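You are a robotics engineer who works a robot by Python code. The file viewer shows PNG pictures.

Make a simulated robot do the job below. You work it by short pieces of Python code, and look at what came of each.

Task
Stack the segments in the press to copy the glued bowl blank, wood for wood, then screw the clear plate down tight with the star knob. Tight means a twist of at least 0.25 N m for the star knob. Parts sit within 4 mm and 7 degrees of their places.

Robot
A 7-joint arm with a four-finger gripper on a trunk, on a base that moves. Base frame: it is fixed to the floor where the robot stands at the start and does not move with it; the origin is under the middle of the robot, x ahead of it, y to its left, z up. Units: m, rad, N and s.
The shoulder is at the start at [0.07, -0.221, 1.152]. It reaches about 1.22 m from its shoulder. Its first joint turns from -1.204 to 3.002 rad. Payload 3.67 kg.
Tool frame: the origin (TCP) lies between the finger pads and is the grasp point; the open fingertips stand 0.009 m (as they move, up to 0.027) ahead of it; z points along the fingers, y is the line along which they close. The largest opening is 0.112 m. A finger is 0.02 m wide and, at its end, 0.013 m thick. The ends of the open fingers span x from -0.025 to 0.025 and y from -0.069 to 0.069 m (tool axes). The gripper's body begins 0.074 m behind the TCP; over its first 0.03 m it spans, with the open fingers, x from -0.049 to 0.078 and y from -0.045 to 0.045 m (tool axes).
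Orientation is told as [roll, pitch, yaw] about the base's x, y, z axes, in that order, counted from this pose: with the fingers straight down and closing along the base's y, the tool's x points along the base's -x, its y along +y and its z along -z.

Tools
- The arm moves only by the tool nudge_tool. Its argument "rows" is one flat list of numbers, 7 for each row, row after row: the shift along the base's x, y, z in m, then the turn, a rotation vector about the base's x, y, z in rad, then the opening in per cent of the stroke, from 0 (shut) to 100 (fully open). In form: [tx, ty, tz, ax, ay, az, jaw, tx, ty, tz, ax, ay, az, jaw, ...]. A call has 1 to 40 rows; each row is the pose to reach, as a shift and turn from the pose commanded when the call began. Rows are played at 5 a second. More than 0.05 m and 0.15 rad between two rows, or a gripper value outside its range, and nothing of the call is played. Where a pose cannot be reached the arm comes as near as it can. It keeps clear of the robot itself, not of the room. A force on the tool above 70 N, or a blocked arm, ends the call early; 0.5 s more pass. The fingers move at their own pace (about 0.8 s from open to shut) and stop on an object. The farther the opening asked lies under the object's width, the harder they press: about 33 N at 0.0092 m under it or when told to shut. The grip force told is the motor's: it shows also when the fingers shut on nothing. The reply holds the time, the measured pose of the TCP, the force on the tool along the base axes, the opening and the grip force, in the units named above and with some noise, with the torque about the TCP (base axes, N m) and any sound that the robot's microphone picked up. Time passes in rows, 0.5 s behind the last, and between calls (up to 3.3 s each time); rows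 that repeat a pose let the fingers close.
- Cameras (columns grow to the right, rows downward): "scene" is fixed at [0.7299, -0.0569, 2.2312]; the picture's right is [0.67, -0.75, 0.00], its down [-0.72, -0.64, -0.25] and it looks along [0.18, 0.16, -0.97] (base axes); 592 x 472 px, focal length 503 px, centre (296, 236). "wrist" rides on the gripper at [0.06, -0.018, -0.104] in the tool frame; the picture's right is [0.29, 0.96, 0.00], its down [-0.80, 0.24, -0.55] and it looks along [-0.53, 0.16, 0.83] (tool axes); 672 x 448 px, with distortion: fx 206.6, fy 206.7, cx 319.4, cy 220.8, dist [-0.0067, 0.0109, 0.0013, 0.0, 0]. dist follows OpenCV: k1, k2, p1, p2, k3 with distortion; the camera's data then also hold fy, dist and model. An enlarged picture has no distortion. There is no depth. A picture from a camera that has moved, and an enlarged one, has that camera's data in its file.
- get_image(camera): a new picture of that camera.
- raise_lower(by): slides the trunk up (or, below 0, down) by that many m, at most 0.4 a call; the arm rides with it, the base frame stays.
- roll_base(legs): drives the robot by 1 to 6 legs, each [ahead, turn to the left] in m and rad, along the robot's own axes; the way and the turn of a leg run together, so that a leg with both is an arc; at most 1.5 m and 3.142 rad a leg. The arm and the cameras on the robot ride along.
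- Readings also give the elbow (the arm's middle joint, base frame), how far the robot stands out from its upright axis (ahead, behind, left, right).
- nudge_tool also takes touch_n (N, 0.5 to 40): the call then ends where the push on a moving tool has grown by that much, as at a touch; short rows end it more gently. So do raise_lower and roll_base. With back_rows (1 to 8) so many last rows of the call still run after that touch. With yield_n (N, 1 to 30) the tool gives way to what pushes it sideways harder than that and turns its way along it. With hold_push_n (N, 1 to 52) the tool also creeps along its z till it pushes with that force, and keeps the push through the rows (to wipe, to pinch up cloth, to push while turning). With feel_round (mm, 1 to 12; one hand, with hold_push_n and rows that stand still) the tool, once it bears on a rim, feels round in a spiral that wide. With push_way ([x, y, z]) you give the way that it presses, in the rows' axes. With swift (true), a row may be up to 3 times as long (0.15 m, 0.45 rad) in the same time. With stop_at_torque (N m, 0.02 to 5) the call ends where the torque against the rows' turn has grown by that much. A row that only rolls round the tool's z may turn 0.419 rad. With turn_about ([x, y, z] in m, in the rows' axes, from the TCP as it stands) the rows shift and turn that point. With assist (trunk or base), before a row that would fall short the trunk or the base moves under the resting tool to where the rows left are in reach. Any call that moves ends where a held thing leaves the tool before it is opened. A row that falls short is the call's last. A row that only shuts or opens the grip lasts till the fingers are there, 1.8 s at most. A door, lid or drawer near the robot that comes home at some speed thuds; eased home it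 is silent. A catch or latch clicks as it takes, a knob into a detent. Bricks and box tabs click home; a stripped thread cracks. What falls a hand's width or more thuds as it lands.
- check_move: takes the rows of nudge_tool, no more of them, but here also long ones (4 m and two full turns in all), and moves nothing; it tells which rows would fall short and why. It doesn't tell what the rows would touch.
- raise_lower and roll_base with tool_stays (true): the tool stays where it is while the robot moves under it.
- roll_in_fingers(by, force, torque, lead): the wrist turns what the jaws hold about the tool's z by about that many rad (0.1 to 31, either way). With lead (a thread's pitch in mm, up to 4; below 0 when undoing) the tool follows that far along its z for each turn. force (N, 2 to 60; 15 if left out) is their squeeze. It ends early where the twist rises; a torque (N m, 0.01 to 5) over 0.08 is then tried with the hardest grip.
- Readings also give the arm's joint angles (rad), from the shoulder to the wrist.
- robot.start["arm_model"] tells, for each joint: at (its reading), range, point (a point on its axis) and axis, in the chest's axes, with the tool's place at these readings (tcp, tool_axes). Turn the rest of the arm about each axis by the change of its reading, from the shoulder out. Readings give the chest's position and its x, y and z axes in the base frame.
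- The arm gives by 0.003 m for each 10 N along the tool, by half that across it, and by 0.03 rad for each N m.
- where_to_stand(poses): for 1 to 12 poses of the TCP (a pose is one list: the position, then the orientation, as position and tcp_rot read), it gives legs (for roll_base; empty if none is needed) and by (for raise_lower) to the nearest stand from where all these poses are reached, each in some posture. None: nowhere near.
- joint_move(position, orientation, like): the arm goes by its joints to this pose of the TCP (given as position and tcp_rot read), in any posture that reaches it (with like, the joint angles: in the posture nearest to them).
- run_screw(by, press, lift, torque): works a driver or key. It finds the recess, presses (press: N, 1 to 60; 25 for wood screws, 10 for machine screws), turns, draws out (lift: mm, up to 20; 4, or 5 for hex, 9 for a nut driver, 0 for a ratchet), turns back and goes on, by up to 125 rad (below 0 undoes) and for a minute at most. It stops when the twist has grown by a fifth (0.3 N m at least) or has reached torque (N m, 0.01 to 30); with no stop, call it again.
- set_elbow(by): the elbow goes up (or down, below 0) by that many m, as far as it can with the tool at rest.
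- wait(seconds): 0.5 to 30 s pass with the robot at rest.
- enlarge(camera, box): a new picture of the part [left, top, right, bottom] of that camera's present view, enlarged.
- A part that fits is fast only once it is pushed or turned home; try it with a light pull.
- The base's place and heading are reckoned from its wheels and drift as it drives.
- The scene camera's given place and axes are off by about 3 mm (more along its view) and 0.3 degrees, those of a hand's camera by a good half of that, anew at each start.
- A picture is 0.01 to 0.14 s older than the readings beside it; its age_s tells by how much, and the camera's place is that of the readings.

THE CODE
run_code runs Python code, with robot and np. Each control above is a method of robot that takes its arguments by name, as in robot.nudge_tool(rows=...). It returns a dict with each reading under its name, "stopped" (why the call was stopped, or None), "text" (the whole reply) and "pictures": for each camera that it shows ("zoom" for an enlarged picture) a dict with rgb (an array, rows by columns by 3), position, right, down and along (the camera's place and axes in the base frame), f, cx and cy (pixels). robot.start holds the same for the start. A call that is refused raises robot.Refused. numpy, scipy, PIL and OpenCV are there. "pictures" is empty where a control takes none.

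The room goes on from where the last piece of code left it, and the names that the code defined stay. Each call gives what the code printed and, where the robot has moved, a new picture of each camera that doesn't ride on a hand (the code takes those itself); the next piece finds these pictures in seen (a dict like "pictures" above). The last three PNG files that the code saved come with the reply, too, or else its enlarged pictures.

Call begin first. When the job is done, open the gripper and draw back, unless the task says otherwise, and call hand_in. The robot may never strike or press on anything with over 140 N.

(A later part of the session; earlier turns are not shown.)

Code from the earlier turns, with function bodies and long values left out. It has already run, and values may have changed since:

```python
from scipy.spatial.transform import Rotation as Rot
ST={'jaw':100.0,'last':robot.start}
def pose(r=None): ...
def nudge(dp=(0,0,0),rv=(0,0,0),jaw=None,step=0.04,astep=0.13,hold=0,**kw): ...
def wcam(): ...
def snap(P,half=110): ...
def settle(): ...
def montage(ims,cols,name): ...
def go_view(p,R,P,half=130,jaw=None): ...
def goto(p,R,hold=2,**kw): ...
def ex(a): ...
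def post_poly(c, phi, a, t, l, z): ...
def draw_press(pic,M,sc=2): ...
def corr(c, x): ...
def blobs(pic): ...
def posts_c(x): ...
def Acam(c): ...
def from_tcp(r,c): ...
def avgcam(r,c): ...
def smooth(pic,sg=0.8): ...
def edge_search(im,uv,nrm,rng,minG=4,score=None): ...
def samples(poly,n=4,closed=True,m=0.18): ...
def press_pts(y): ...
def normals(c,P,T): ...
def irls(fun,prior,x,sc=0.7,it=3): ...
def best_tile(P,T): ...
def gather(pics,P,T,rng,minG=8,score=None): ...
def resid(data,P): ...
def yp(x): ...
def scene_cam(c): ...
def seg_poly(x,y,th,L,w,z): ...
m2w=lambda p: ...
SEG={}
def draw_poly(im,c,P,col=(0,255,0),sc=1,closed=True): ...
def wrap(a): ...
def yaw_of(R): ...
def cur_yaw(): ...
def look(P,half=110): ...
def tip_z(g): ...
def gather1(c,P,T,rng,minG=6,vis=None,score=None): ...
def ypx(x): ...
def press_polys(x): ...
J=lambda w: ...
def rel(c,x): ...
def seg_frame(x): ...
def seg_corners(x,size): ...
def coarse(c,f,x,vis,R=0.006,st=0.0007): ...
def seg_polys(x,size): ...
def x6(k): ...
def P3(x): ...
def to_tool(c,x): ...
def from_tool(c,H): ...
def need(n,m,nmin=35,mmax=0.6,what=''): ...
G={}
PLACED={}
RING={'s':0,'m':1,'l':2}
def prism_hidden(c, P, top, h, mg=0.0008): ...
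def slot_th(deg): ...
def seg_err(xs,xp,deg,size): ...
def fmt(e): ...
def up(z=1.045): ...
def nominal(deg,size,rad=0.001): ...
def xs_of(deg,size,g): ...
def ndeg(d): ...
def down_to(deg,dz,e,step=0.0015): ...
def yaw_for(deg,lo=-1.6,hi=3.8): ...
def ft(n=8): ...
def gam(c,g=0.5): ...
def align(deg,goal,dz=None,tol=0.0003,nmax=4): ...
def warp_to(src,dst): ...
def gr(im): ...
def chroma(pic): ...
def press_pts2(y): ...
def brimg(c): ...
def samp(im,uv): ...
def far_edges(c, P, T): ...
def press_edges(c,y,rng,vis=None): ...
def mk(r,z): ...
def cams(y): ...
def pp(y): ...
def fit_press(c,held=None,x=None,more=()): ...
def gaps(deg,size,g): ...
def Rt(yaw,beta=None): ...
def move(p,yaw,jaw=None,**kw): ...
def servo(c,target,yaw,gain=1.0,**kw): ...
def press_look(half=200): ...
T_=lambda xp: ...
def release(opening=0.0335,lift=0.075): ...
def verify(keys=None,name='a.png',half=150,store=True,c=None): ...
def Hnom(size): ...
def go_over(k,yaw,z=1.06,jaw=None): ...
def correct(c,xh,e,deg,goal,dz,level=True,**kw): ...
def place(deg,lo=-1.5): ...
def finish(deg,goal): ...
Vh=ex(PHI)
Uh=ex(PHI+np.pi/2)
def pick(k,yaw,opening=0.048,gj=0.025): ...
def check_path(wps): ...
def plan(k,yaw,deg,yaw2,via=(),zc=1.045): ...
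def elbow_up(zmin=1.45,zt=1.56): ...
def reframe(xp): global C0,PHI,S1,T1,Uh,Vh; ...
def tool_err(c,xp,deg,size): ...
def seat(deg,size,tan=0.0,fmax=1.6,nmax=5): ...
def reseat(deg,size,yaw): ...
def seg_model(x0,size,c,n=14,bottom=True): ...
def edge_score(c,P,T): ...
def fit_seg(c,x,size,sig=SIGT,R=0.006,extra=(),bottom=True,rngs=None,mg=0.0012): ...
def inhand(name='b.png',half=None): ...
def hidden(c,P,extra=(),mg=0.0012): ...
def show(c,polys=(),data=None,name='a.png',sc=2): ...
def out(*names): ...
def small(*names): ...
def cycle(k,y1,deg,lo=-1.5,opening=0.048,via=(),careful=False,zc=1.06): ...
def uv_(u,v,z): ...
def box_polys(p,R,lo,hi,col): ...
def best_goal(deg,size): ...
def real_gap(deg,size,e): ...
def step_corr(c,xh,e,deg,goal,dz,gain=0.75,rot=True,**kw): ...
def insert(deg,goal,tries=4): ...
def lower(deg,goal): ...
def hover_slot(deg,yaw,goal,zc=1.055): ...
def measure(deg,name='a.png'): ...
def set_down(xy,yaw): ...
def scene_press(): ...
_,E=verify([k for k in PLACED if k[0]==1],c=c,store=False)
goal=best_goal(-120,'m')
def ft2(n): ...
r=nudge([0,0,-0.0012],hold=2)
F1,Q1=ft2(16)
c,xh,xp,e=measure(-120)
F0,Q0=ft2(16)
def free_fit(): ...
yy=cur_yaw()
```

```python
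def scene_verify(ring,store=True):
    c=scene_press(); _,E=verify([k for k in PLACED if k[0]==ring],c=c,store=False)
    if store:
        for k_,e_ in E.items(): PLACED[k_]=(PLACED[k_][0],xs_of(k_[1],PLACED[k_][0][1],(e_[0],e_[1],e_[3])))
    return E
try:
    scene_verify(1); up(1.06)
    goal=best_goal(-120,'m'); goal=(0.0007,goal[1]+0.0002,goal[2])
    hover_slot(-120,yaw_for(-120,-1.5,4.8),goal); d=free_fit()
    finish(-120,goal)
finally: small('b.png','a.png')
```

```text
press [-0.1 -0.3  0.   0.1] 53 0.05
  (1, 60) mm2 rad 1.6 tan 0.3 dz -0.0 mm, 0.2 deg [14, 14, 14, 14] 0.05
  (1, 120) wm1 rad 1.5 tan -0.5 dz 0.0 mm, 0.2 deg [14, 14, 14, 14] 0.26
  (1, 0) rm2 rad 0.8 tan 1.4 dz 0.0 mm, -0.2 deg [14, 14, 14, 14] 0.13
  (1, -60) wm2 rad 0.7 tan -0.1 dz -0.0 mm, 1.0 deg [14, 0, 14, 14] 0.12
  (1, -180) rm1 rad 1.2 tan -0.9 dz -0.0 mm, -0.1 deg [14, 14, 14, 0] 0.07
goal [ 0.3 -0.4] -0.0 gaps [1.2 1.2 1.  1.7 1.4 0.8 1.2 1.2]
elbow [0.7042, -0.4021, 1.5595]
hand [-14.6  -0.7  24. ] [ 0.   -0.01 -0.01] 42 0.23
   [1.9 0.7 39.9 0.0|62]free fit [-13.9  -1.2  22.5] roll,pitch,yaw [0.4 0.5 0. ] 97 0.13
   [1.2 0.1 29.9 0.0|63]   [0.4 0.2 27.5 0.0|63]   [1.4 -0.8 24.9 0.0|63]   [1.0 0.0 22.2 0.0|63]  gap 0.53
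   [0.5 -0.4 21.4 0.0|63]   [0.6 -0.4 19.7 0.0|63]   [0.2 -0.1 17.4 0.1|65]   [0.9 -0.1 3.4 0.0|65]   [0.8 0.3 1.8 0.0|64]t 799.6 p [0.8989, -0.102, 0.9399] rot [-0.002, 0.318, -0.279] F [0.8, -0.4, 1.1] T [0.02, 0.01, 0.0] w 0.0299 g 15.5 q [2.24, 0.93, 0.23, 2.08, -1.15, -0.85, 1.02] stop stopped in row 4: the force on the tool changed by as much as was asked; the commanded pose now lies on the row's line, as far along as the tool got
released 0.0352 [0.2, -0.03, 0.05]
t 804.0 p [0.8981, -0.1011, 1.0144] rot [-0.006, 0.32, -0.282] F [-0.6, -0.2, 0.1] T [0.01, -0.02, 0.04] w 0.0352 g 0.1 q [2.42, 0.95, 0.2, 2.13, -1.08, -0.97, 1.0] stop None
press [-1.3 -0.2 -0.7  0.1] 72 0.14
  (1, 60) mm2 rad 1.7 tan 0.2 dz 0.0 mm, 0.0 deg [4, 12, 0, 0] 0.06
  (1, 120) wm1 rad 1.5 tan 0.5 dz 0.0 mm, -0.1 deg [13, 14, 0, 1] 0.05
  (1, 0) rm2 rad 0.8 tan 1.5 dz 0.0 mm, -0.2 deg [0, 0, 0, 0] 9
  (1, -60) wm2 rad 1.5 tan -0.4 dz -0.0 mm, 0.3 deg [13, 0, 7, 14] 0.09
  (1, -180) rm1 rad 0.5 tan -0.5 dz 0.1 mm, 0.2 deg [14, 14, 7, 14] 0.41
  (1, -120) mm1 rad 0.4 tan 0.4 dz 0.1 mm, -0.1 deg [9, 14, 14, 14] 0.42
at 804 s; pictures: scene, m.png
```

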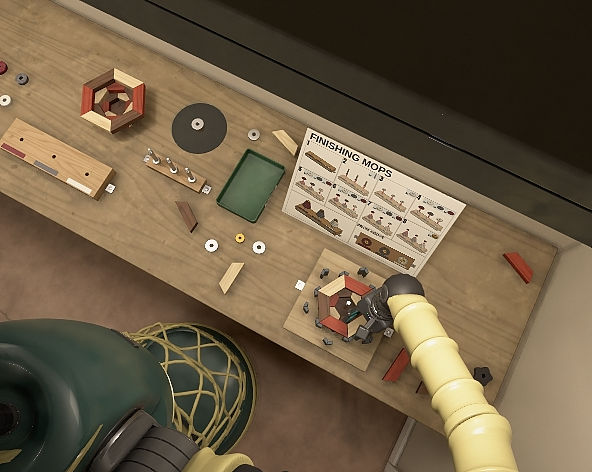

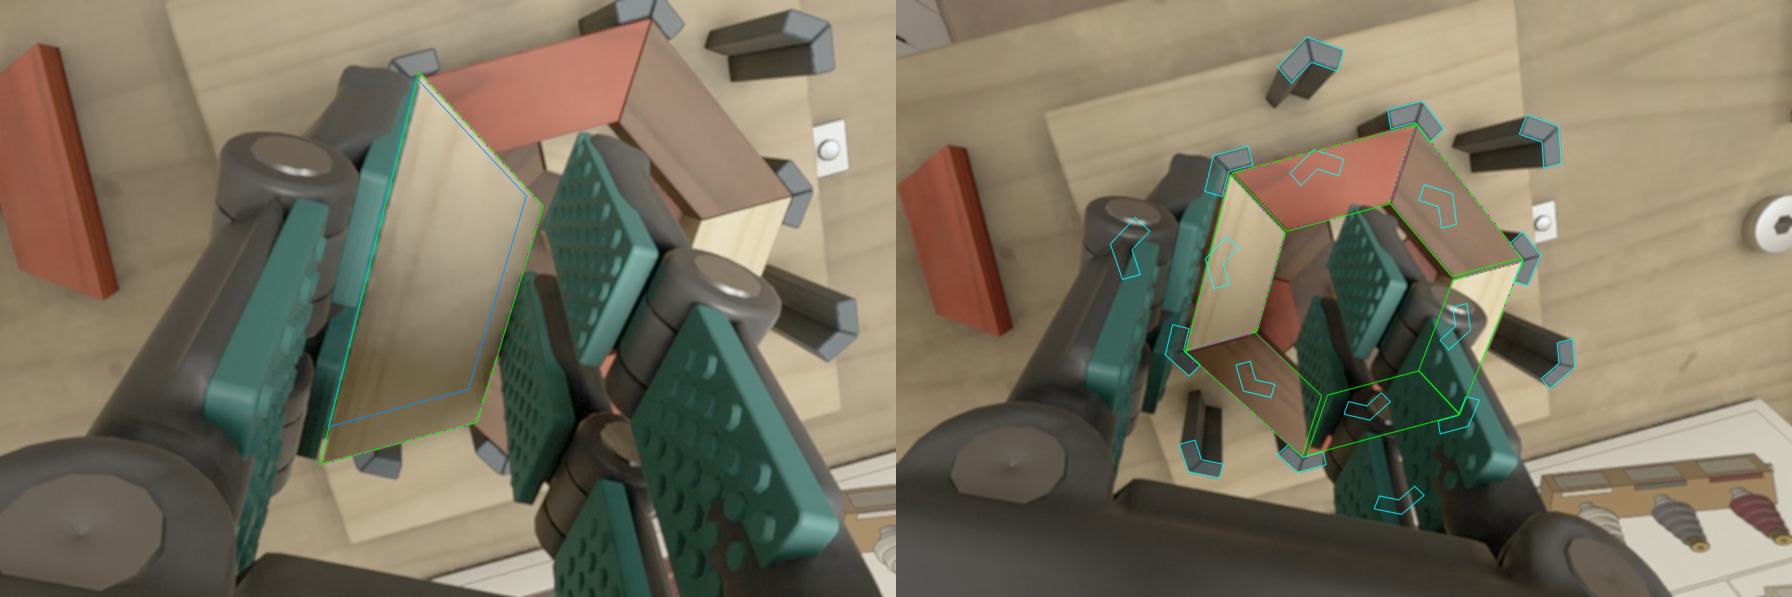

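```python
def insert(deg,goal,tries=4):
    size=G['size']; nb=any((RING[size],ndeg(deg+60*s)) in PLACED for s in(1,-1))
    z0=0.021 if size!='l' or nb else 0.013
    zend=0.0175 if size!='l' else 0.0095
    want=min(0.00045,0.6*real_gap(deg,size,(goal[0],goal[1],0,goal[2])))
    for tr in range(tries):
        c,xh,xp,e=measure(deg)
        if e[2]<z0+0.005:
            nudge([0,0,z0+0.008-e[2]],step=0.003,hold=2); c,xh,xp,e=measure(deg)
        while e[2]>z0+0.0022:
            step_corr(c,xh,e,deg,goal,max(-0.0015 if e[2]<z0+0.006 else -0.0035,z0+0.0012-e[2])); c,xh,xp,e=measure(deg)
        for i in range(2):
            if real_gap(deg,size,e)>=want: break
            step_corr(c,xh,e,deg,goal,-0.0002,0.5,False); c,xh,xp,e=measure(deg)
        print('  gap %.2f'%(real_gap(deg,size,e)*1000))
        if real_gap(deg,size,e)<0.0001 and tr<tries-1: continue
        ok=True
        for i in range(12):
            if e[2]<zend: break
            r=step_corr(c,xh,e,deg,goal,-0.0017,0.4,False,step=0.0009,touch_n=4.5); c,xh,xp,e=measure(deg)
            if r['stopped'] or r.get('mean force',[0,0,0])[2]>2.2: print('   touch',r['force']); ok=False; break
        if ok: return c,xh,e
        nudge([0,0,0.005],step=0.002,hold=2); inhand()
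    raise RuntimeError('no way in')
y1=SEG['rl2'][2]-np.pi/2
plan('rl2',y1,90,slot_th(90)-np.pi/2,zc=1.06)
try:
    up(1.06); go_over('rl2',y1,1.06); scene_verify(1); out('a.png')
    pick('rl2',y1,0.048); free_fit(); up(1.06); place(90)
finally: small('b.png','a.png')
```

```text
[1, 2, 3, 4, 5, 6] every row is in reach
over rl2 elbow [0.5947, -0.4204, 1.6164] q [ 2.93  0.96 -0.36  2.19 -1.3  -0.78  0.5 ]
press [-0.1 -0.3  0.1  0.2] 50 0.07
  (1, 60) mm2 rad 1.5 tan 0.3 dz 0.0 mm, 0.1 deg [14, 14, 14, 14] 0.05
  (1, 120) wm1 rad 1.5 tan -0.2 dz 0.0 mm, -0.1 deg [14, 14, 14, 14] 0.24
  (1, 0) rm2 rad 0.8 tan 1.4 dz 0.0 mm, -0.4 deg [14, 14, 14, 14] 0.14
  (1, -60) wm2 rad 0.4 tan 0.3 dz 0.0 mm, 1.0 deg [14, 14, 14, 14] 0.37
  (1, -180) rm1 rad 0.8 tan -0.1 dz 0.0 mm, 0.1 deg [14, 14, 14, 14] 0.24
  (1, -120) mm1 rad 0.6 tan 0.3 dz 0.0 mm, -0.0 deg [14, 14, 14, 14] 0.06
t 808.6 p [0.9003, -0.2575, 0.9404] rot [0.002, 0.001, 0.107] F [-0.6, 0.2, 0.0] T [0.04, -0.02, -0.04] w 0.0482 g 0.1 q [2.54, 0.89, -0.28, 2.12, -1.42, -0.48, 0.62] stop None
elbow [0.7078, -0.3826, 1.5849]
hover [ 0.8967 -0.2574  0.8597  1.6722] 62 0.3 off [ 3.9 -0.7 65.2]
low [ 0.8966 -0.2564  0.86    1.6755] 59 0.22 off [-0.8 -0.3 19. ]
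down [ 0.8977 -0.2566  0.8594  1.6732] 62 0.38 off [-0.4  0.1 -0.3]
t 813.6 p [0.8971, -0.2565, 0.8754] rot [-0.001, -0.001, 0.105] F [0.6, -0.1, -0.7] T [0.02, 0.01, -0.04] w 0.03 g 16.1 q [2.35, 0.89, -0.21, 2.07, -1.58, -0.4, 0.78] stop None
H0 [-0.4 -0.6 15.7]
hand [-0.3 -0.5 15.6] [-0.    0.04  0.06] 49 0.17
free fit [-0.3 -0.6 14.8] roll,pitch,yaw [-1.1  1.  -0.3] 96 0.25
goal [ 0.1 -0. ] 0.0 gaps [1.4 1.4 1.4 1.4 0.5 0.5 0.5 0.5]
elbow [0.7826, -0.146, 1.712]
hand [-0.4 -0.5 15.7] [0.   0.1  0.02] 50 0.16
   [0.3 -1.2 38.1 -0.0|57]   [0.6 -0.7 30.7 0.4|53]   [0.1 0.3 27.1 -0.1|50]   [0.4 -0.6 23.7 -0.1|50]   [0.0 -0.8 20.3 -0.1|49]   [-0.3 0.6 16.9 -0.1|50]   [0.5 -0.3 15.1 -0.1|48]  gap 0.91
   [0.2 -0.5 13.9 -0.1|46]   [0.4 -0.4 12.1 -0.1|47]   [-0.1 0.7 10.2 -0.1|48]   [0.4 0.6 8.3 -0.1|47]   [-0.2 0.1 3.2 -0.1|51][-0.13, -0.33, -0.36]
   [1.2 -0.0 3.3 -0.1|50]   [1.4 0.4 -0.3 0.0|52]   [1.4 0.4 -0.3 -0.0|52]    seat f=1.8
t 837.3 p [0.9019, 0.0227, 0.9458] rot [0.002, -0.001, 0.246] F [0.9, -1.5, 1.3] T [-0.04, 0.01, 0.07] w 0.03 g 15.6 q [2.27, 0.08, -0.04, 2.26, -1.25, -0.02, 1.07] stop None
released 0.0342 [0.24, -0.37, 0.28]
t 841.8 p [0.9015, 0.0232, 1.0231] rot [0.002, -0.001, 0.246] F [-0.8, 0.2, 0.2] T [0.02, -0.01, 0.01] w 0.0342 g 0.0 q [2.44, 0.3, 0.07, 2.31, -1.17, -0.3, 0.91] stop None
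press [-0.9 -0.7 -0.1  1.7] 85 0.21
  (2, 90) rl2 rad 1.5 tan 0.4 dz 0.0 mm, -0.1 deg [14, 14, 4, 12] 0.19
at 842 s; pictures: scene, a.png, m.png
```

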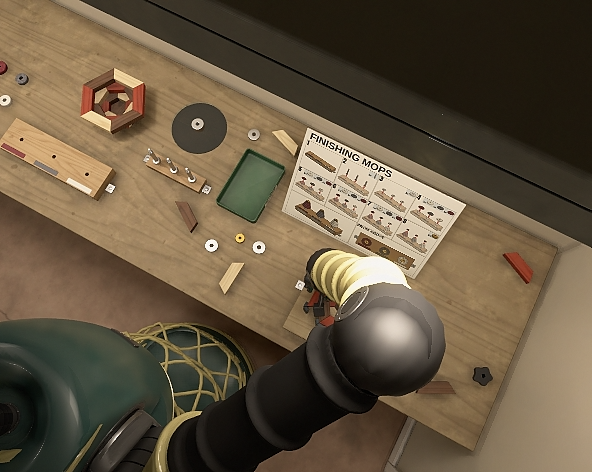

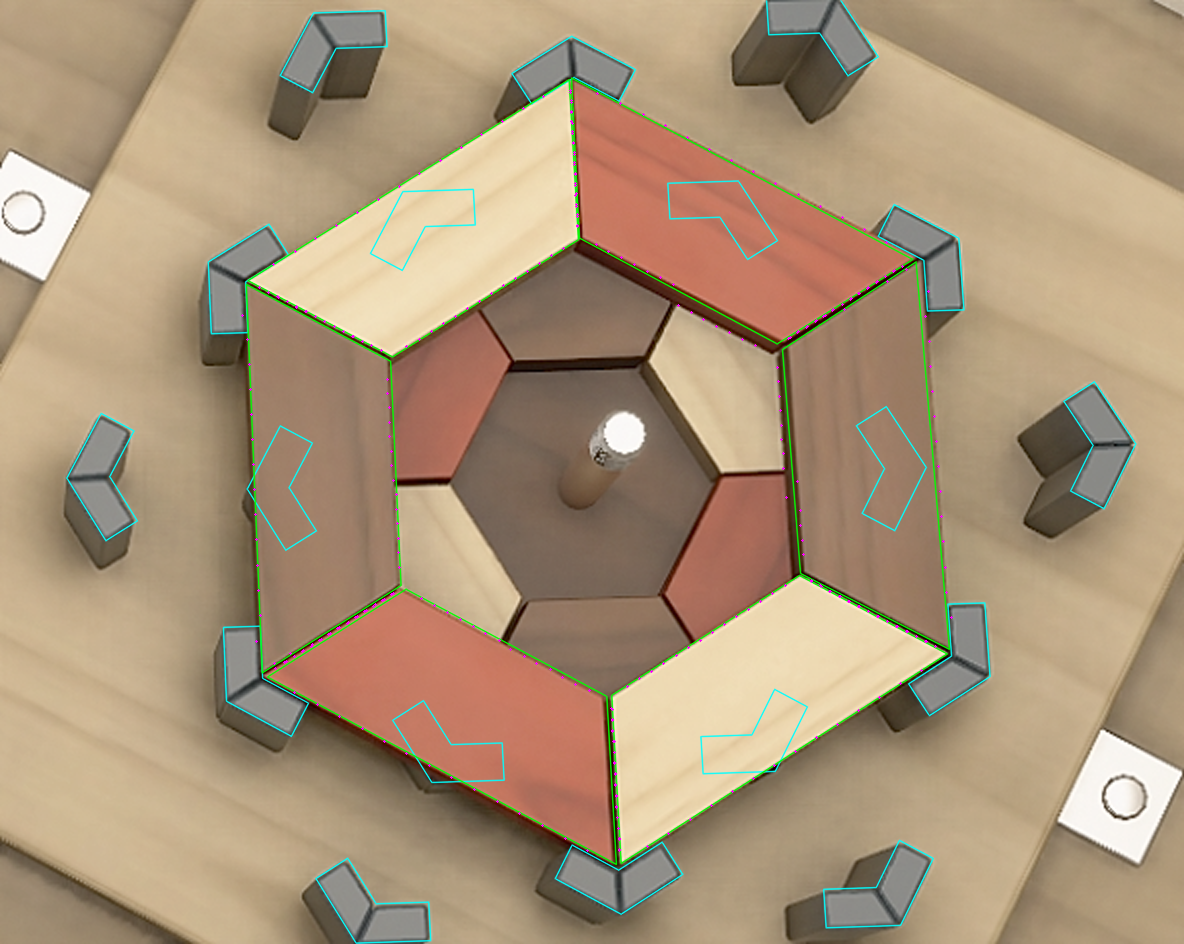

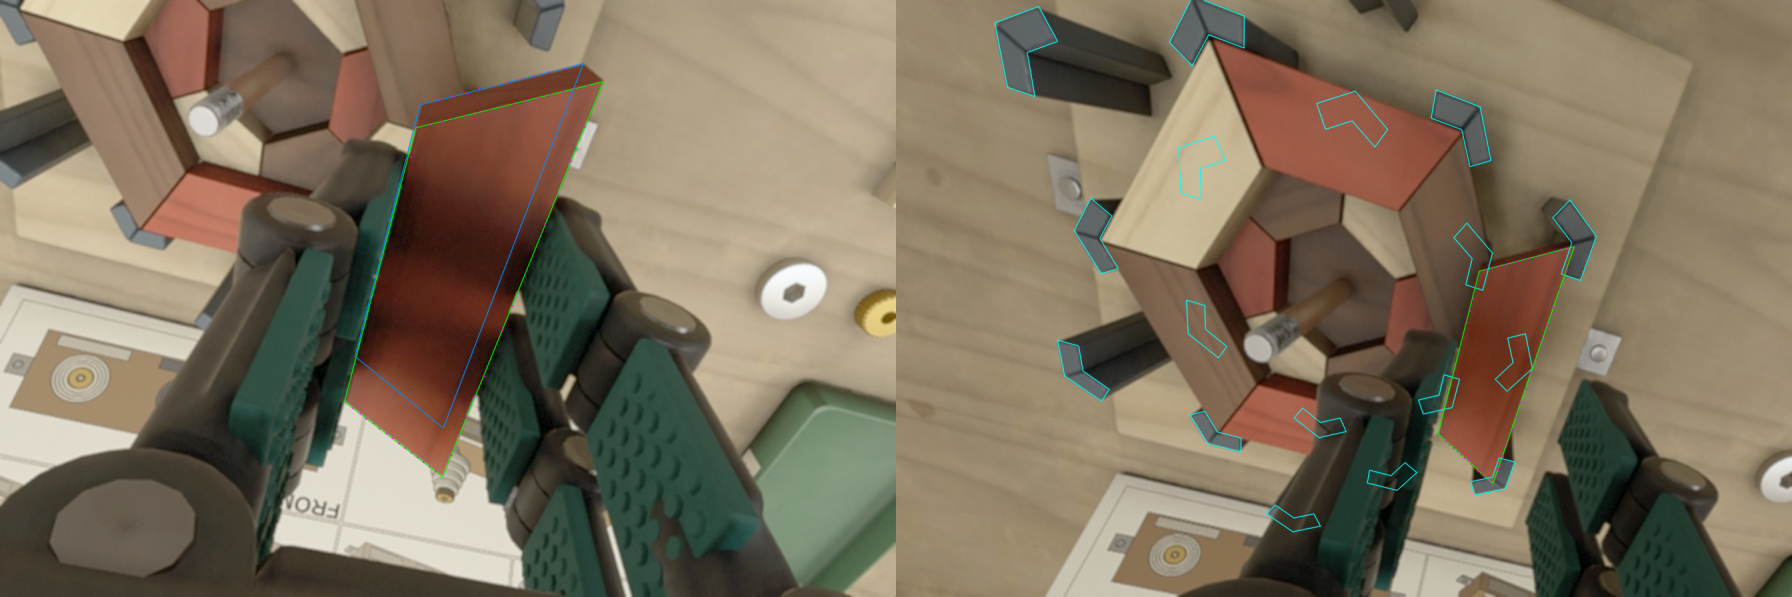

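```python
y1=SEG['wl1'][2]-np.pi/2
plan('wl1',y1,30,slot_th(30)-np.pi/2,zc=1.06)
cycle('wl1',y1,30)
```

```text
[1, 2, 3, 4, 7, 8] every row is in reach
over wl1 elbow [0.8407, 0.1335, 1.6433] q [ 2.24 -0.1   0.84  2.   -1.03 -0.68  0.49]
t 847.8 p [0.8228, 0.4538, 0.9386] rot [-0.003, 0.003, 1.234] F [-0.1, 0.2, 0.1] T [-0.03, 0.0, -0.01] w 0.048 g 0.1 q [2.1, -0.25, 0.69, 1.94, -1.17, -0.52, 0.61] stop None
elbow [0.8555, 0.2033, 1.5706]
hover [0.8228 0.4554 0.8599 2.7928] 66 0.3 off [ 0.9 -1.6 63.3]
low [0.822  0.4555 0.8597 2.7955] 66 0.3 off [-0.4  0.3 19. ]
down [0.8214 0.455  0.8596 2.7889] 55 0.42 off [ 0.2  0.6 -1.2]
t 853.0 p [0.8223, 0.4565, 0.8757] rot [-0.002, 0.006, 1.227] F [0.4, -0.4, 0.6] T [-0.02, 0.02, -0.04] w 0.0299 g 15.8 q [1.93, -0.21, 0.7, 1.88, -1.4, -0.6, 0.75] stop None
H0 [ 0.6 -0.6 14.8]
hand [ 0.  -0.5 15. ] [ 0.    0.07 -0.02] 47 0.95
elbow [0.8744, 0.1071, 1.6076]
goal [ 0.1 -0. ] -0.0 gaps [1.4 1.3 1.4 1.5 1.2 1.2 0.4 0.4]
elbow [0.7949, -0.1784, 1.6849]
hand [ 0.3 -0.5 15.1] [-0.    0.03 -0.05] 48 1.12
   [1.8 -0.8 37.9 -0.1|38]   [0.0 -0.1 31.5 -0.1|37]   [0.3 0.6 28.2 -0.1|34]   [0.4 -0.3 24.6 -0.1|34]   [0.3 -0.1 22.9 -0.1|33]  gap 1.11
   [0.2 -0.5 21.7 -0.2|33]   [0.1 0.3 20.1 -0.1|34]   [0.1 -0.5 18.5 -0.2|35]   [0.9 -0.1 16.4 -0.2|32]   [0.3 0.3 14.6 -0.2|35]   [0.2 0.3 12.8 -0.2|32]   [0.1 -0.4 11.4 -0.2|31]   [0.1 -0.8 9.9 -0.2|32]   [0.1 0.0 8.4 -0.2|33]   [-0.3 0.2 2.4 -0.3|39][-0.26, 0.16, -0.14]
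   [0.8 -0.4 2.8 -0.2|37]   [1.1 -0.1 2.1 -0.2|37]   [1.2 -0.2 2.0 -0.3|37]    seat f=-0.1
   [1.4 -0.3 2.5 -0.2|38]    seat f=2.0
t 881.8 p [0.9754, 0.004, 0.9479] rot [-0.001, 0.0, -0.804] F [-2.5, -0.6, -1.1] T [-0.04, 0.14, 0.04] w 0.0299 g 16.7 q [2.25, 0.33, 0.07, 2.1, -1.09, -0.3, 1.82] stop None
released 0.0346 [-0.51, -0.24, 0.05]
t 886.0 p [0.9758, 0.0036, 1.0219] rot [-0.001, 0.0, -0.804] F [1.2, -0.3, 0.0] T [-0.03, 0.01, 0.03] w 0.0346 g 0.1 q [2.4, 0.4, 0.11, 2.14, -1.01, -0.44, 1.73] stop None
press [-0.4  0.2  0.2  0.1] 70 0.17
  (2, 90) rl2 rad 1.6 tan 0.8 dz -0.0 mm, -0.2 deg [12, 8, 14, 0] 0.17
  (2, 30) wl1 rad 1.4 tan -0.8 dz -0.0 mm, -0.0 deg [14, 0, 4, 13] 0.16
at 886 s; pictures: scene, m.png
```

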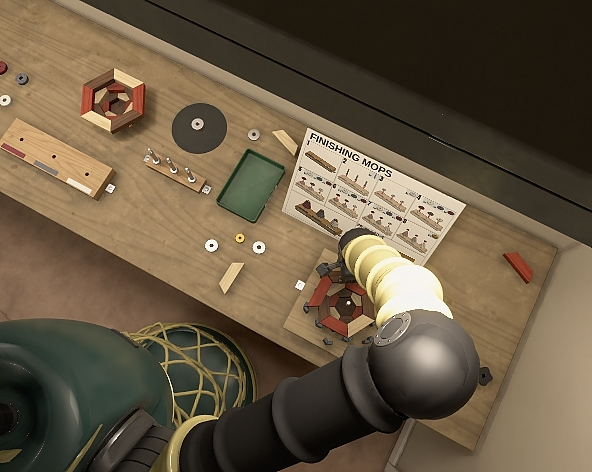

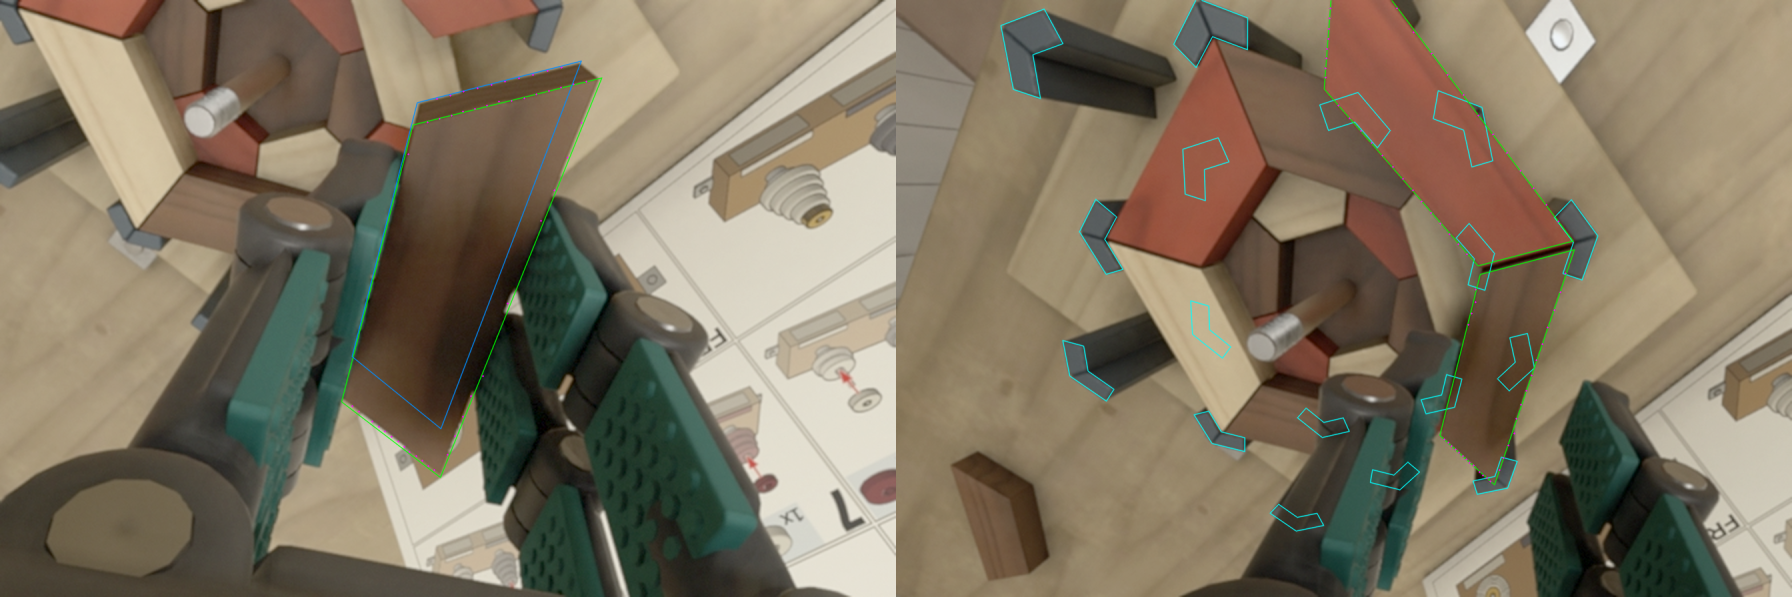

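```python
import inspect
plan('ml2',SEG['ml2'][2]+np.pi/2,-30,slot_th(-30)+np.pi/2)
```

```text
[1, 3, 4, 5, 7, 8] every row is in reach
at 886 s; pictures: scene
```

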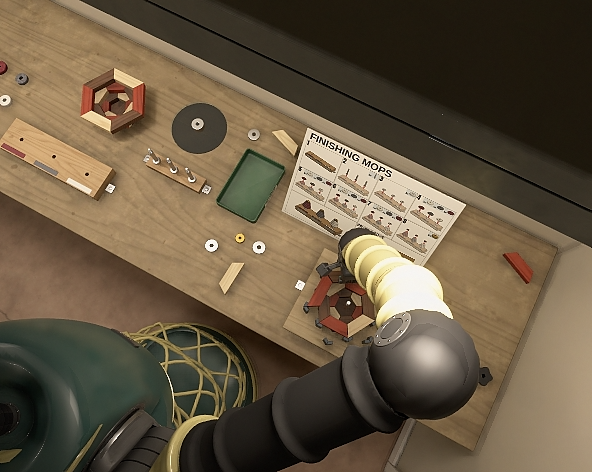

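```python
cycle('ml2',SEG['ml2'][2]+np.pi/2,-30)
```

```text
over ml2 elbow [0.7882, 0.0541, 1.7249] q [ 2.45  0.02  0.55  2.42 -1.25 -0.37  1.6 ]
t 891.5 p [0.7767, 0.239, 0.9416] rot [-0.001, -0.001, 0.202] F [0.0, -0.4, 0.2] T [0.0, 0.0, -0.04] w 0.0478 g 0.1 q [2.2, -0.08, 0.46, 2.35, -1.9, -0.35, 2.21] stop None
elbow [0.8649, 0.1135, 1.6172]
hover [ 0.7764  0.2413  0.8601 -1.3704] 66 0.29 off [ 0.6 -2.7 65.5]
low [ 0.7773  0.2414  0.8596 -1.3729] 57 0.26 off [-0.2  0.1 17.9]
down [ 0.7754  0.2408  0.8594 -1.3721] 65 0.33 off [-0.3  0.4 -0.5]
t 896.5 p [0.7749, 0.242, 0.875] rot [-0.002, 0.0, 0.204] F [0.9, -0.1, 0.4] T [0.05, 0.01, 0.03] w 0.03 g 16.1 q [2.02, -0.04, 0.46, 2.28, -2.06, -0.45, 2.3] stop None
H0 [-0.2 -0.6 15.5]
hand [-0.1 -0.6 15.6] [ 0.    0.04 -0.03] 47 0.23
elbow [0.7925, 0.0429, 1.7201]
goal [ 0.5 -0.5] -0.1 gaps [1.1 0.9 0.8 1.7 0.8 0.7 0.1 0.2]
elbow [0.7525, -0.3382, 1.5968]
hand [-0.1 -0.6 15.6] [ 0.    0.02 -0.05] 49 0.36
   [1.0 0.2 36.9 0.2|78]   [0.8 -0.5 31.5 -0.3|83]   [0.5 -0.7 28.0 -0.3|83]   [0.2 -0.4 24.5 -0.3|82]   [0.9 -0.9 22.8 -0.3|79]   [0.6 -0.9 23.1 -0.3|81]  gap 0.48
   [0.7 0.2 21.1 -0.3|82]   [0.5 0.4 20.6 -0.3|84]   touch [0.3, 0.2, 2.5]
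hand [-0.1 -0.6 15.5] [ 0.   -0.01 -0.06] 48 0.17
   [0.1 -0.1 24.0 -0.3|84]   [0.3 -0.5 29.3 -0.3|83]   [0.3 0.4 25.8 -0.3|83]   [0.2 -0.7 24.4 -0.3|83]   [0.6 -1.3 23.0 -0.3|81]   [0.6 -0.4 22.3 -0.3|81]  gap 0.61
   [1.1 -0.7 20.8 -0.3|80]   [0.5 -0.6 19.1 -0.3|83]   [-0.1 -0.4 17.2 -0.3|83]   [0.6 -1.1 15.5 -0.3|81]   [0.6 0.1 13.4 -0.3|83]   [0.7 -0.3 12.6 -0.3|79]   [0.3 -0.6 10.2 -0.3|82]   [0.3 -0.9 9.2 -0.3|83]   [0.4 -0.4 3.1 -0.3|81][-0.1, -0.06, -0.07]
   [0.9 -0.8 2.6 -0.3|82]   [1.1 -0.4 1.4 -0.3|79]   [1.6 -0.6 2.0 -0.3|80]    seat f=0.2
   [1.8 -0.3 1.7 -0.1|80]    seat f=2.5
t 932.1 p [0.9927, -0.0704, 0.9469] rot [0.006, 0.0, 1.29] F [-2.6, 0.8, -0.6] T [0.04, 0.05, 0.05] w 0.03 g 16.4 q [2.22, 0.76, 0.25, 2.05, -1.42, -0.66, -0.26] stop None
released 0.0345 [-0.79, 0.07, -0.07]
t 936.7 p [0.992, -0.0716, 1.0234] rot [0.007, -0.003, 1.291] F [0.6, -0.2, 0.0] T [0.0, -0.01, -0.01] w 0.0345 g 0.1 q [2.38, 0.8, 0.24, 2.09, -1.31, -0.77, -0.34] stop None
press [-0.4 -0.5  1.   0.6] 78 0.12
  (2, 90) rl2 rad 1.6 tan 0.8 dz 0.0 mm, -0.3 deg [0, 0, 0, 0] 9
  (2, 30) wl1 rad 1.6 tan -1.2 dz -0.0 mm, 0.2 deg [9, 0, 4, 14] 0.13
  (2, -30) ml2 rad 1.4 tan -0.5 dz 0.0 mm, 0.3 deg [5, 0, 14, 14] 0.21
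at 937 s; pictures: scene, m.png
```

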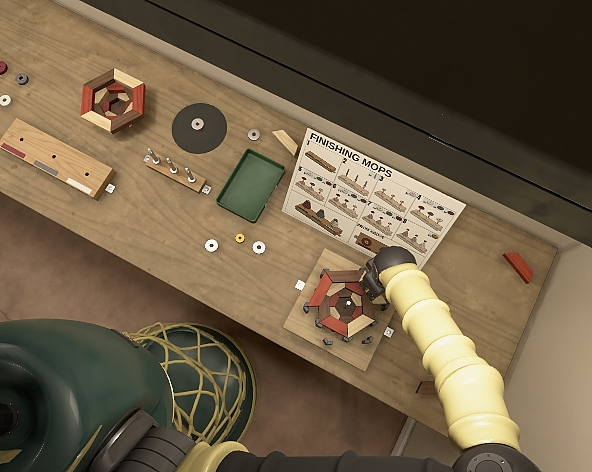

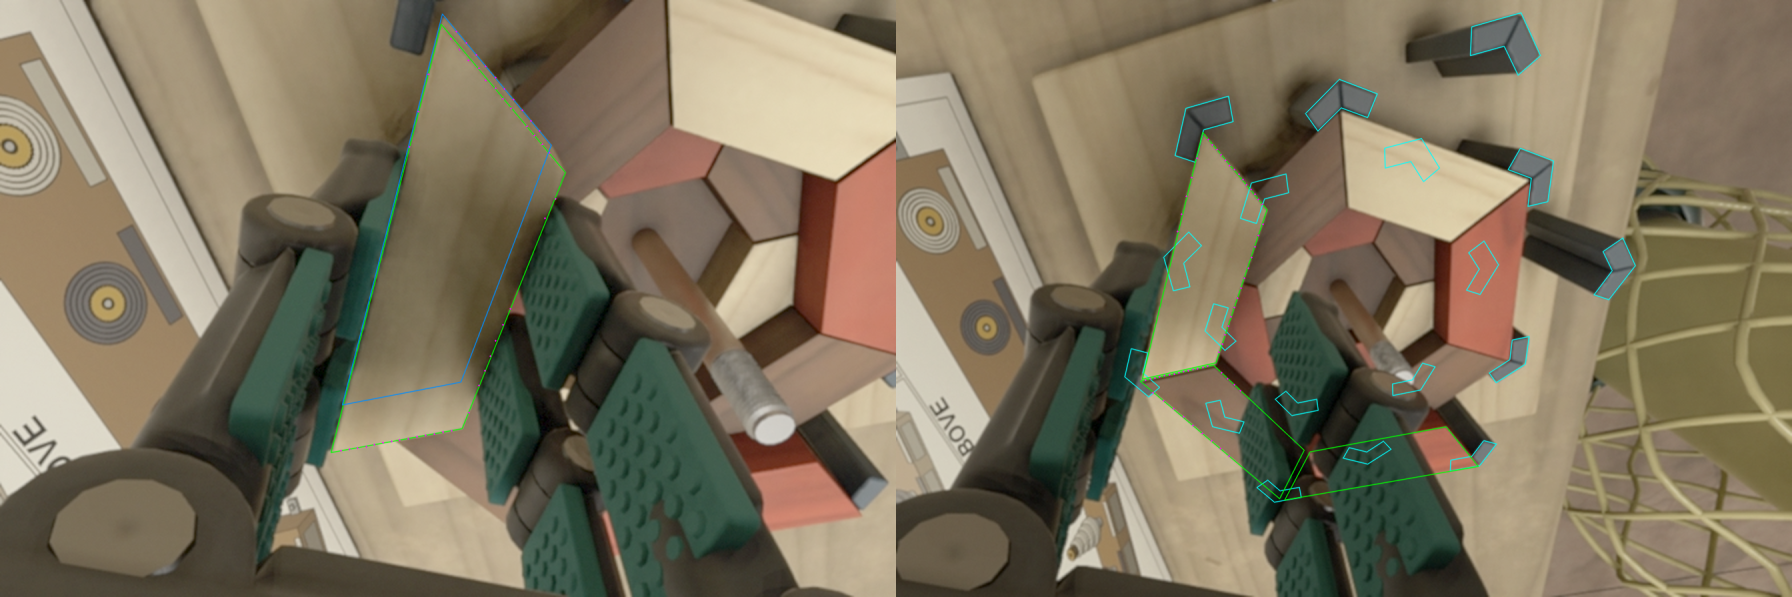

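```python
y1=SEG['rl1'][2]+np.pi/2-2*np.pi
print(np.degrees(y1), np.degrees(slot_th(-90)+np.pi/2))
plan('rl1',y1,-90,slot_th(-90)+np.pi/2,via=[([1.02,-0.26,1.06],-0.6)])
```

```text
-102.55786396306891 14.040555012212106
[1, 5, 6, 7, 9, 10, 11] every row is in reach
at 937 s; pictures: scene
```

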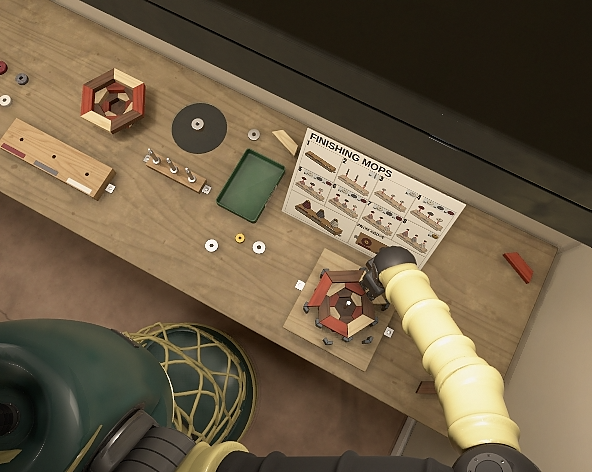

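```python
def uv(p): return np.round([np.array(p)[:2]@Uh[:2],np.array(p)[:2]@Vh[:2],p[2]],3)
up(1.06); move([1.02,-0.26,1.06],-0.6); print(uv(ST['last']['elbow']),uv(pose()[0]),np.round(ST['last']['joint angles'],2))
move([1.16,-0.31,1.06],-1.5); print(uv(ST['last']['elbow']),uv(pose()[0]),np.round(ST['last']['joint angles'],2))
```

```text
[-0.508  0.6    1.634] [-0.5    0.927  1.059] [ 2.61  0.79 -0.16  1.92 -0.97 -0.7   0.97]
[-0.476  0.704  1.595] [-0.583  1.052  1.061] [ 2.35  0.69 -0.07  1.5  -0.58 -0.8   1.5 ]
at 944 s; pictures: scene
```

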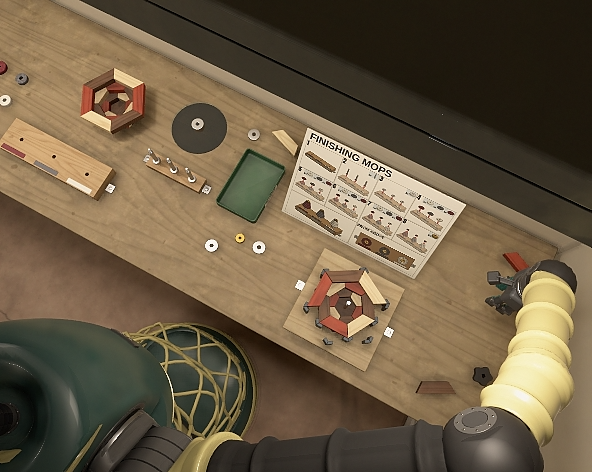

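```python
k='rl1'; xs=x6(k); ST['beta']=0.0
t=P3(xs)-Rt(y1)@Hnom('l')
r=move([t[0],t[1],1.06],y1,touch_n=12,step=0.02); print(r['stopped'],uv(ST['last']['elbow']),uv(pose()[0]),np.round(ST['last']['joint angles'],2))
assert not r['stopped']
G['careful']=True
try:
    pick(k,y1,0.048)
finally:
    G['careful']=False; small('a.png','b.png')
print(uv(ST['last']['elbow']))
```

```text
None [-0.436  0.82   1.449] [-0.649  1.217  1.058] [ 1.9   0.58  0.14  0.74 -0.35 -1.15  1.57]
t 957.4 p [1.3389, -0.3352, 0.9429] rot [0.004, 0.001, -1.791] F [0.5, -0.6, 0.4] T [-0.01, -0.06, -0.01] w 0.0482 g 0.0 q [1.72, 0.57, 0.18, 0.65, -0.3, -1.06, 1.54] stop None
elbow [0.9153, -0.2178, 1.3656]
hover [ 1.3377 -0.3358  0.86    2.9188] 56 0.11 off [ 0.8 -0.1 66.8]
low [ 1.3378 -0.335   0.8596  2.9217] 57 0.24 off [ 0.2 -0.6 17. ]
down [ 1.338  -0.3354  0.8594  2.9265] 62 0.57 off [ 0.5 -0.7 -0.1]
t 962.9 p [1.3382, -0.3353, 0.875] rot [-0.004, 0.006, -1.789] F [-0.4, -0.6, -0.2] T [-0.03, 0.03, 0.0] w 0.0299 g 16.5 q [1.57, 0.56, 0.22, 0.52, -0.25, -1.07, 1.51] stop None
H0 [ 0.6 -0.6 15.9]
hand [ 0.5 -0.7 16.2] [ 0.    0.15 -0.04] 55 0.24
[-0.429  0.837  1.35 ]
at 965 s; pictures: scene, m.png
```

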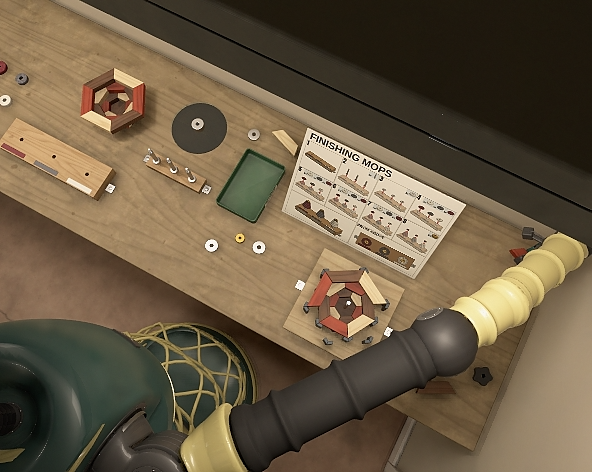

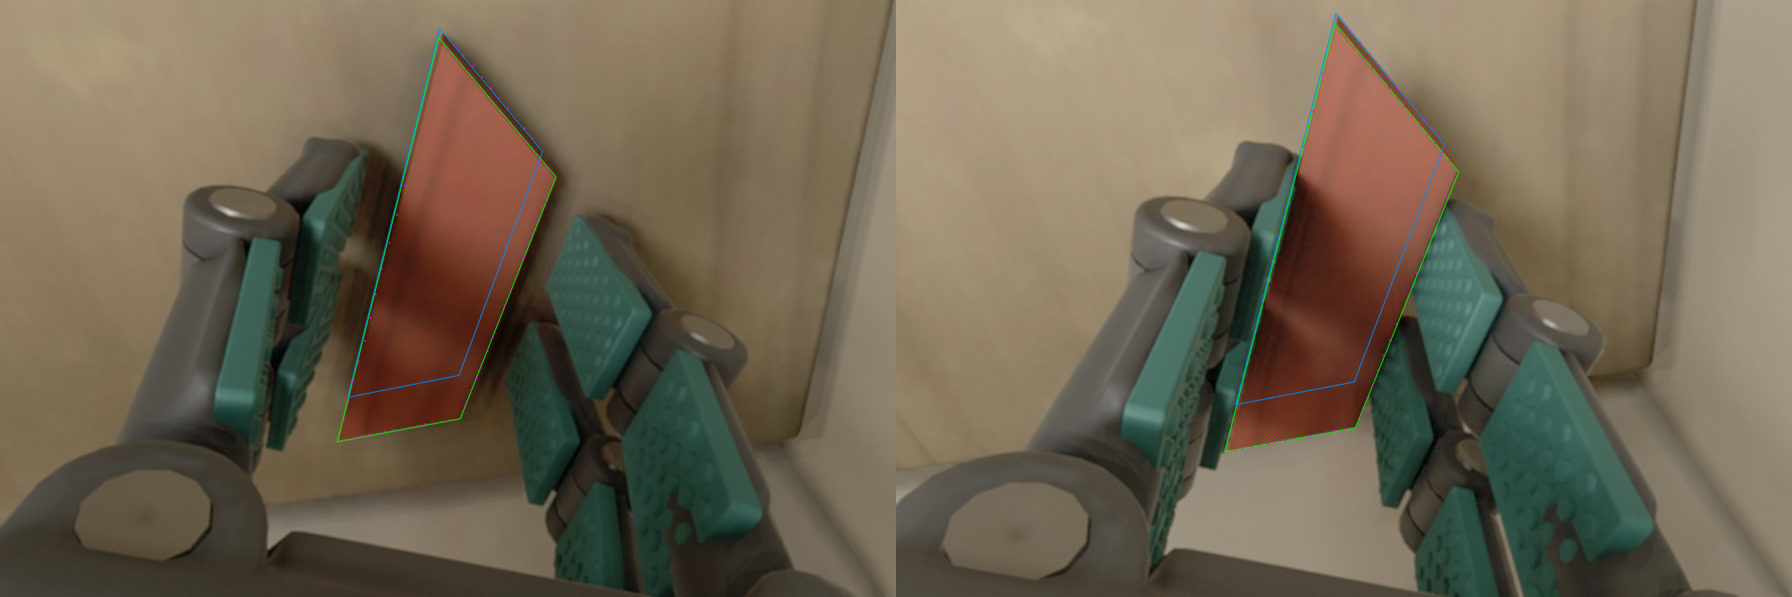

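```python
try:
    up(1.06); move([1.16,-0.31,1.06],y1); print(uv(ST['last']['elbow']))
    move([1.02,-0.26,1.06],-0.6); print(uv(ST['last']['elbow']))
    place(-90)
finally: small('b.png','a.png')
```

```text
[-0.46   0.712  1.604]
[-0.508  0.595  1.632]
goal [ 0.4 -0.4] -0.1 gaps [1.2 1.  1.  1.6 1.  0.8 0.2 0.3]
elbow [0.7125, -0.3217, 1.6539]
hand [ 0.5 -0.6 16.2] [0.01 0.07 0.03] 49 0.38
   [1.2 2.0 37.0 -0.2|63]   [0.2 -0.0 30.4 -0.2|61]   [0.6 -0.9 27.0 -0.1|58]   [0.5 -0.3 25.9 -0.1|61]   [0.4 -0.4 23.9 -0.1|60]   [1.1 -0.5 22.5 -0.2|60]   [1.0 -0.4 22.6 -0.1|60]   [0.1 -0.3 22.4 -0.2|61]  gap 0.55
   [-0.2 -0.6 20.8 -0.1|63]   [0.2 -0.7 19.2 -0.1|60]   [0.1 -0.4 17.3 -0.1|60]   [0.1 -0.6 15.6 -0.2|60]   [0.1 -0.2 13.8 -0.2|60]   [0.2 -0.7 11.9 -0.2|60]   [0.8 -0.5 10.5 -0.1|58]   [0.6 0.1 8.5 -0.2|59]   [-0.1 0.3 3.8 -0.1|63][0.5, 0.87, -0.64]
   [1.7 -0.1 3.1 -0.1|60]   [1.6 -0.5 1.3 -0.1|60]   [1.4 0.2 1.4 -0.1|60]    seat f=0.3
   [1.7 -0.5 1.6 -0.1|59]    seat f=2.1
t 996.8 p [0.9388, -0.1226, 0.9485] rot [0.001, -0.001, 0.242] F [-0.7, 1.8, 1.3] T [0.02, -0.01, 0.01] w 0.0299 g 16.3 q [2.37, 0.68, -0.02, 2.16, -1.41, -0.46, 0.77] stop None
released 0.0343 [-0.11, 0.32, 0.23]
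t 1001.4 p [0.938, -0.1229, 1.0239] rot [0.003, -0.001, 0.242] F [1.3, 1.0, 0.1] T [-0.01, 0.01, -0.02] w 0.0343 g 0.1 q [2.55, 0.73, -0.03, 2.2, -1.27, -0.59, 0.64] stop None
press [-1.4 -0.6 -0.3  0.6] 60 0.15
  (2, 90) rl2 rad 1.7 tan 0.8 dz -0.0 mm, 0.1 deg [14, 14, 13, 0] 0.16
  (2, 30) wl1 rad 1.4 tan -0.8 dz 0.0 mm, -0.0 deg [0, 0, 0, 0] 9
  (2, -30) ml2 rad 1.5 tan 0.6 dz 0.0 mm, 0.0 deg [8, 0, 4, 14] 0.07
  (2, -90) rl1 rad 1.4 tan -0.2 dz -0.0 mm, -0.2 deg [5, 0, 14, 14] 0.34
at 1001 s; pictures: scene, m.png
```

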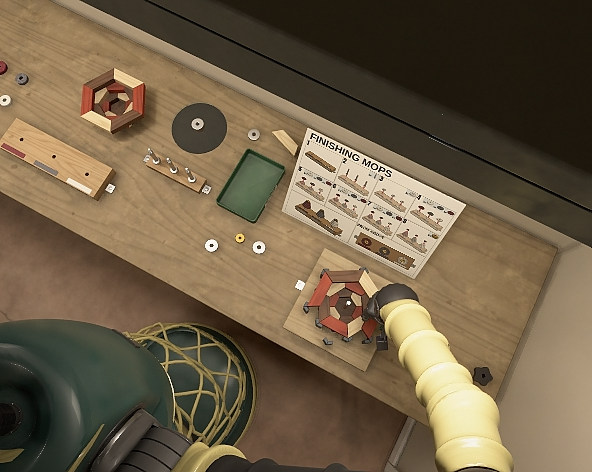

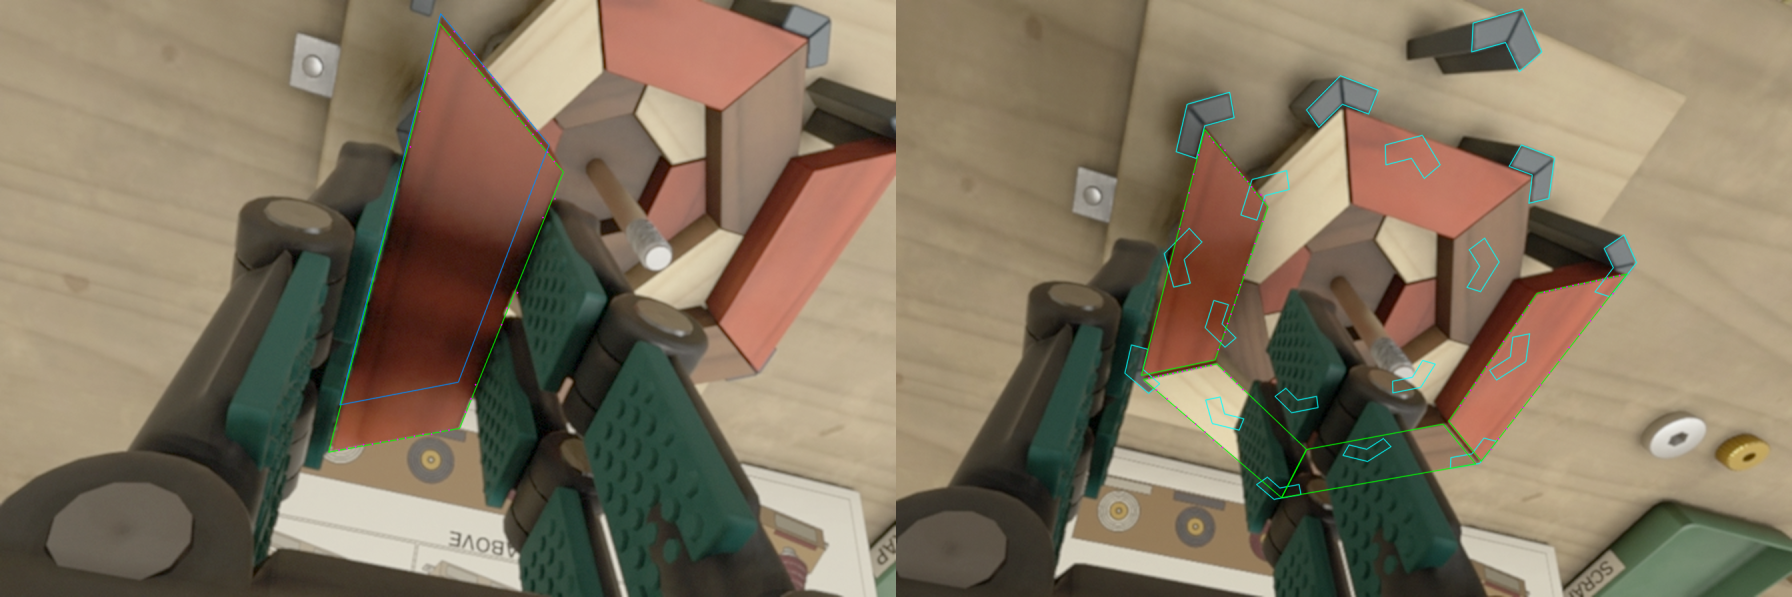

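```python
y1=SEG['wl2'][2]+np.pi/2
print(np.degrees(y1), np.degrees(slot_th(-150)+np.pi/2), uv(np.r_[SEG['wl2'][:2],0]), uv([1.033,-0.433,0]))
plan('wl2',y1,-150,slot_th(-150)+np.pi/2)
up(1.06); go_over('wl2',y1,1.06); print(uv(ST['last']['elbow']))
```

```text
-47.97084845051933 -45.959444987787904 [-0.576  0.81   0.   ] [-0.671  0.897  0.   ]
[1, 3, 4, 5, 6, 7] every row is in reach
over wl2 elbow [0.6437, -0.3558, 1.6719] q [ 2.82  0.75 -0.52  2.   -0.81 -0.58  0.89]
[-0.501  0.538  1.672]
at 1006 s; pictures: scene
```

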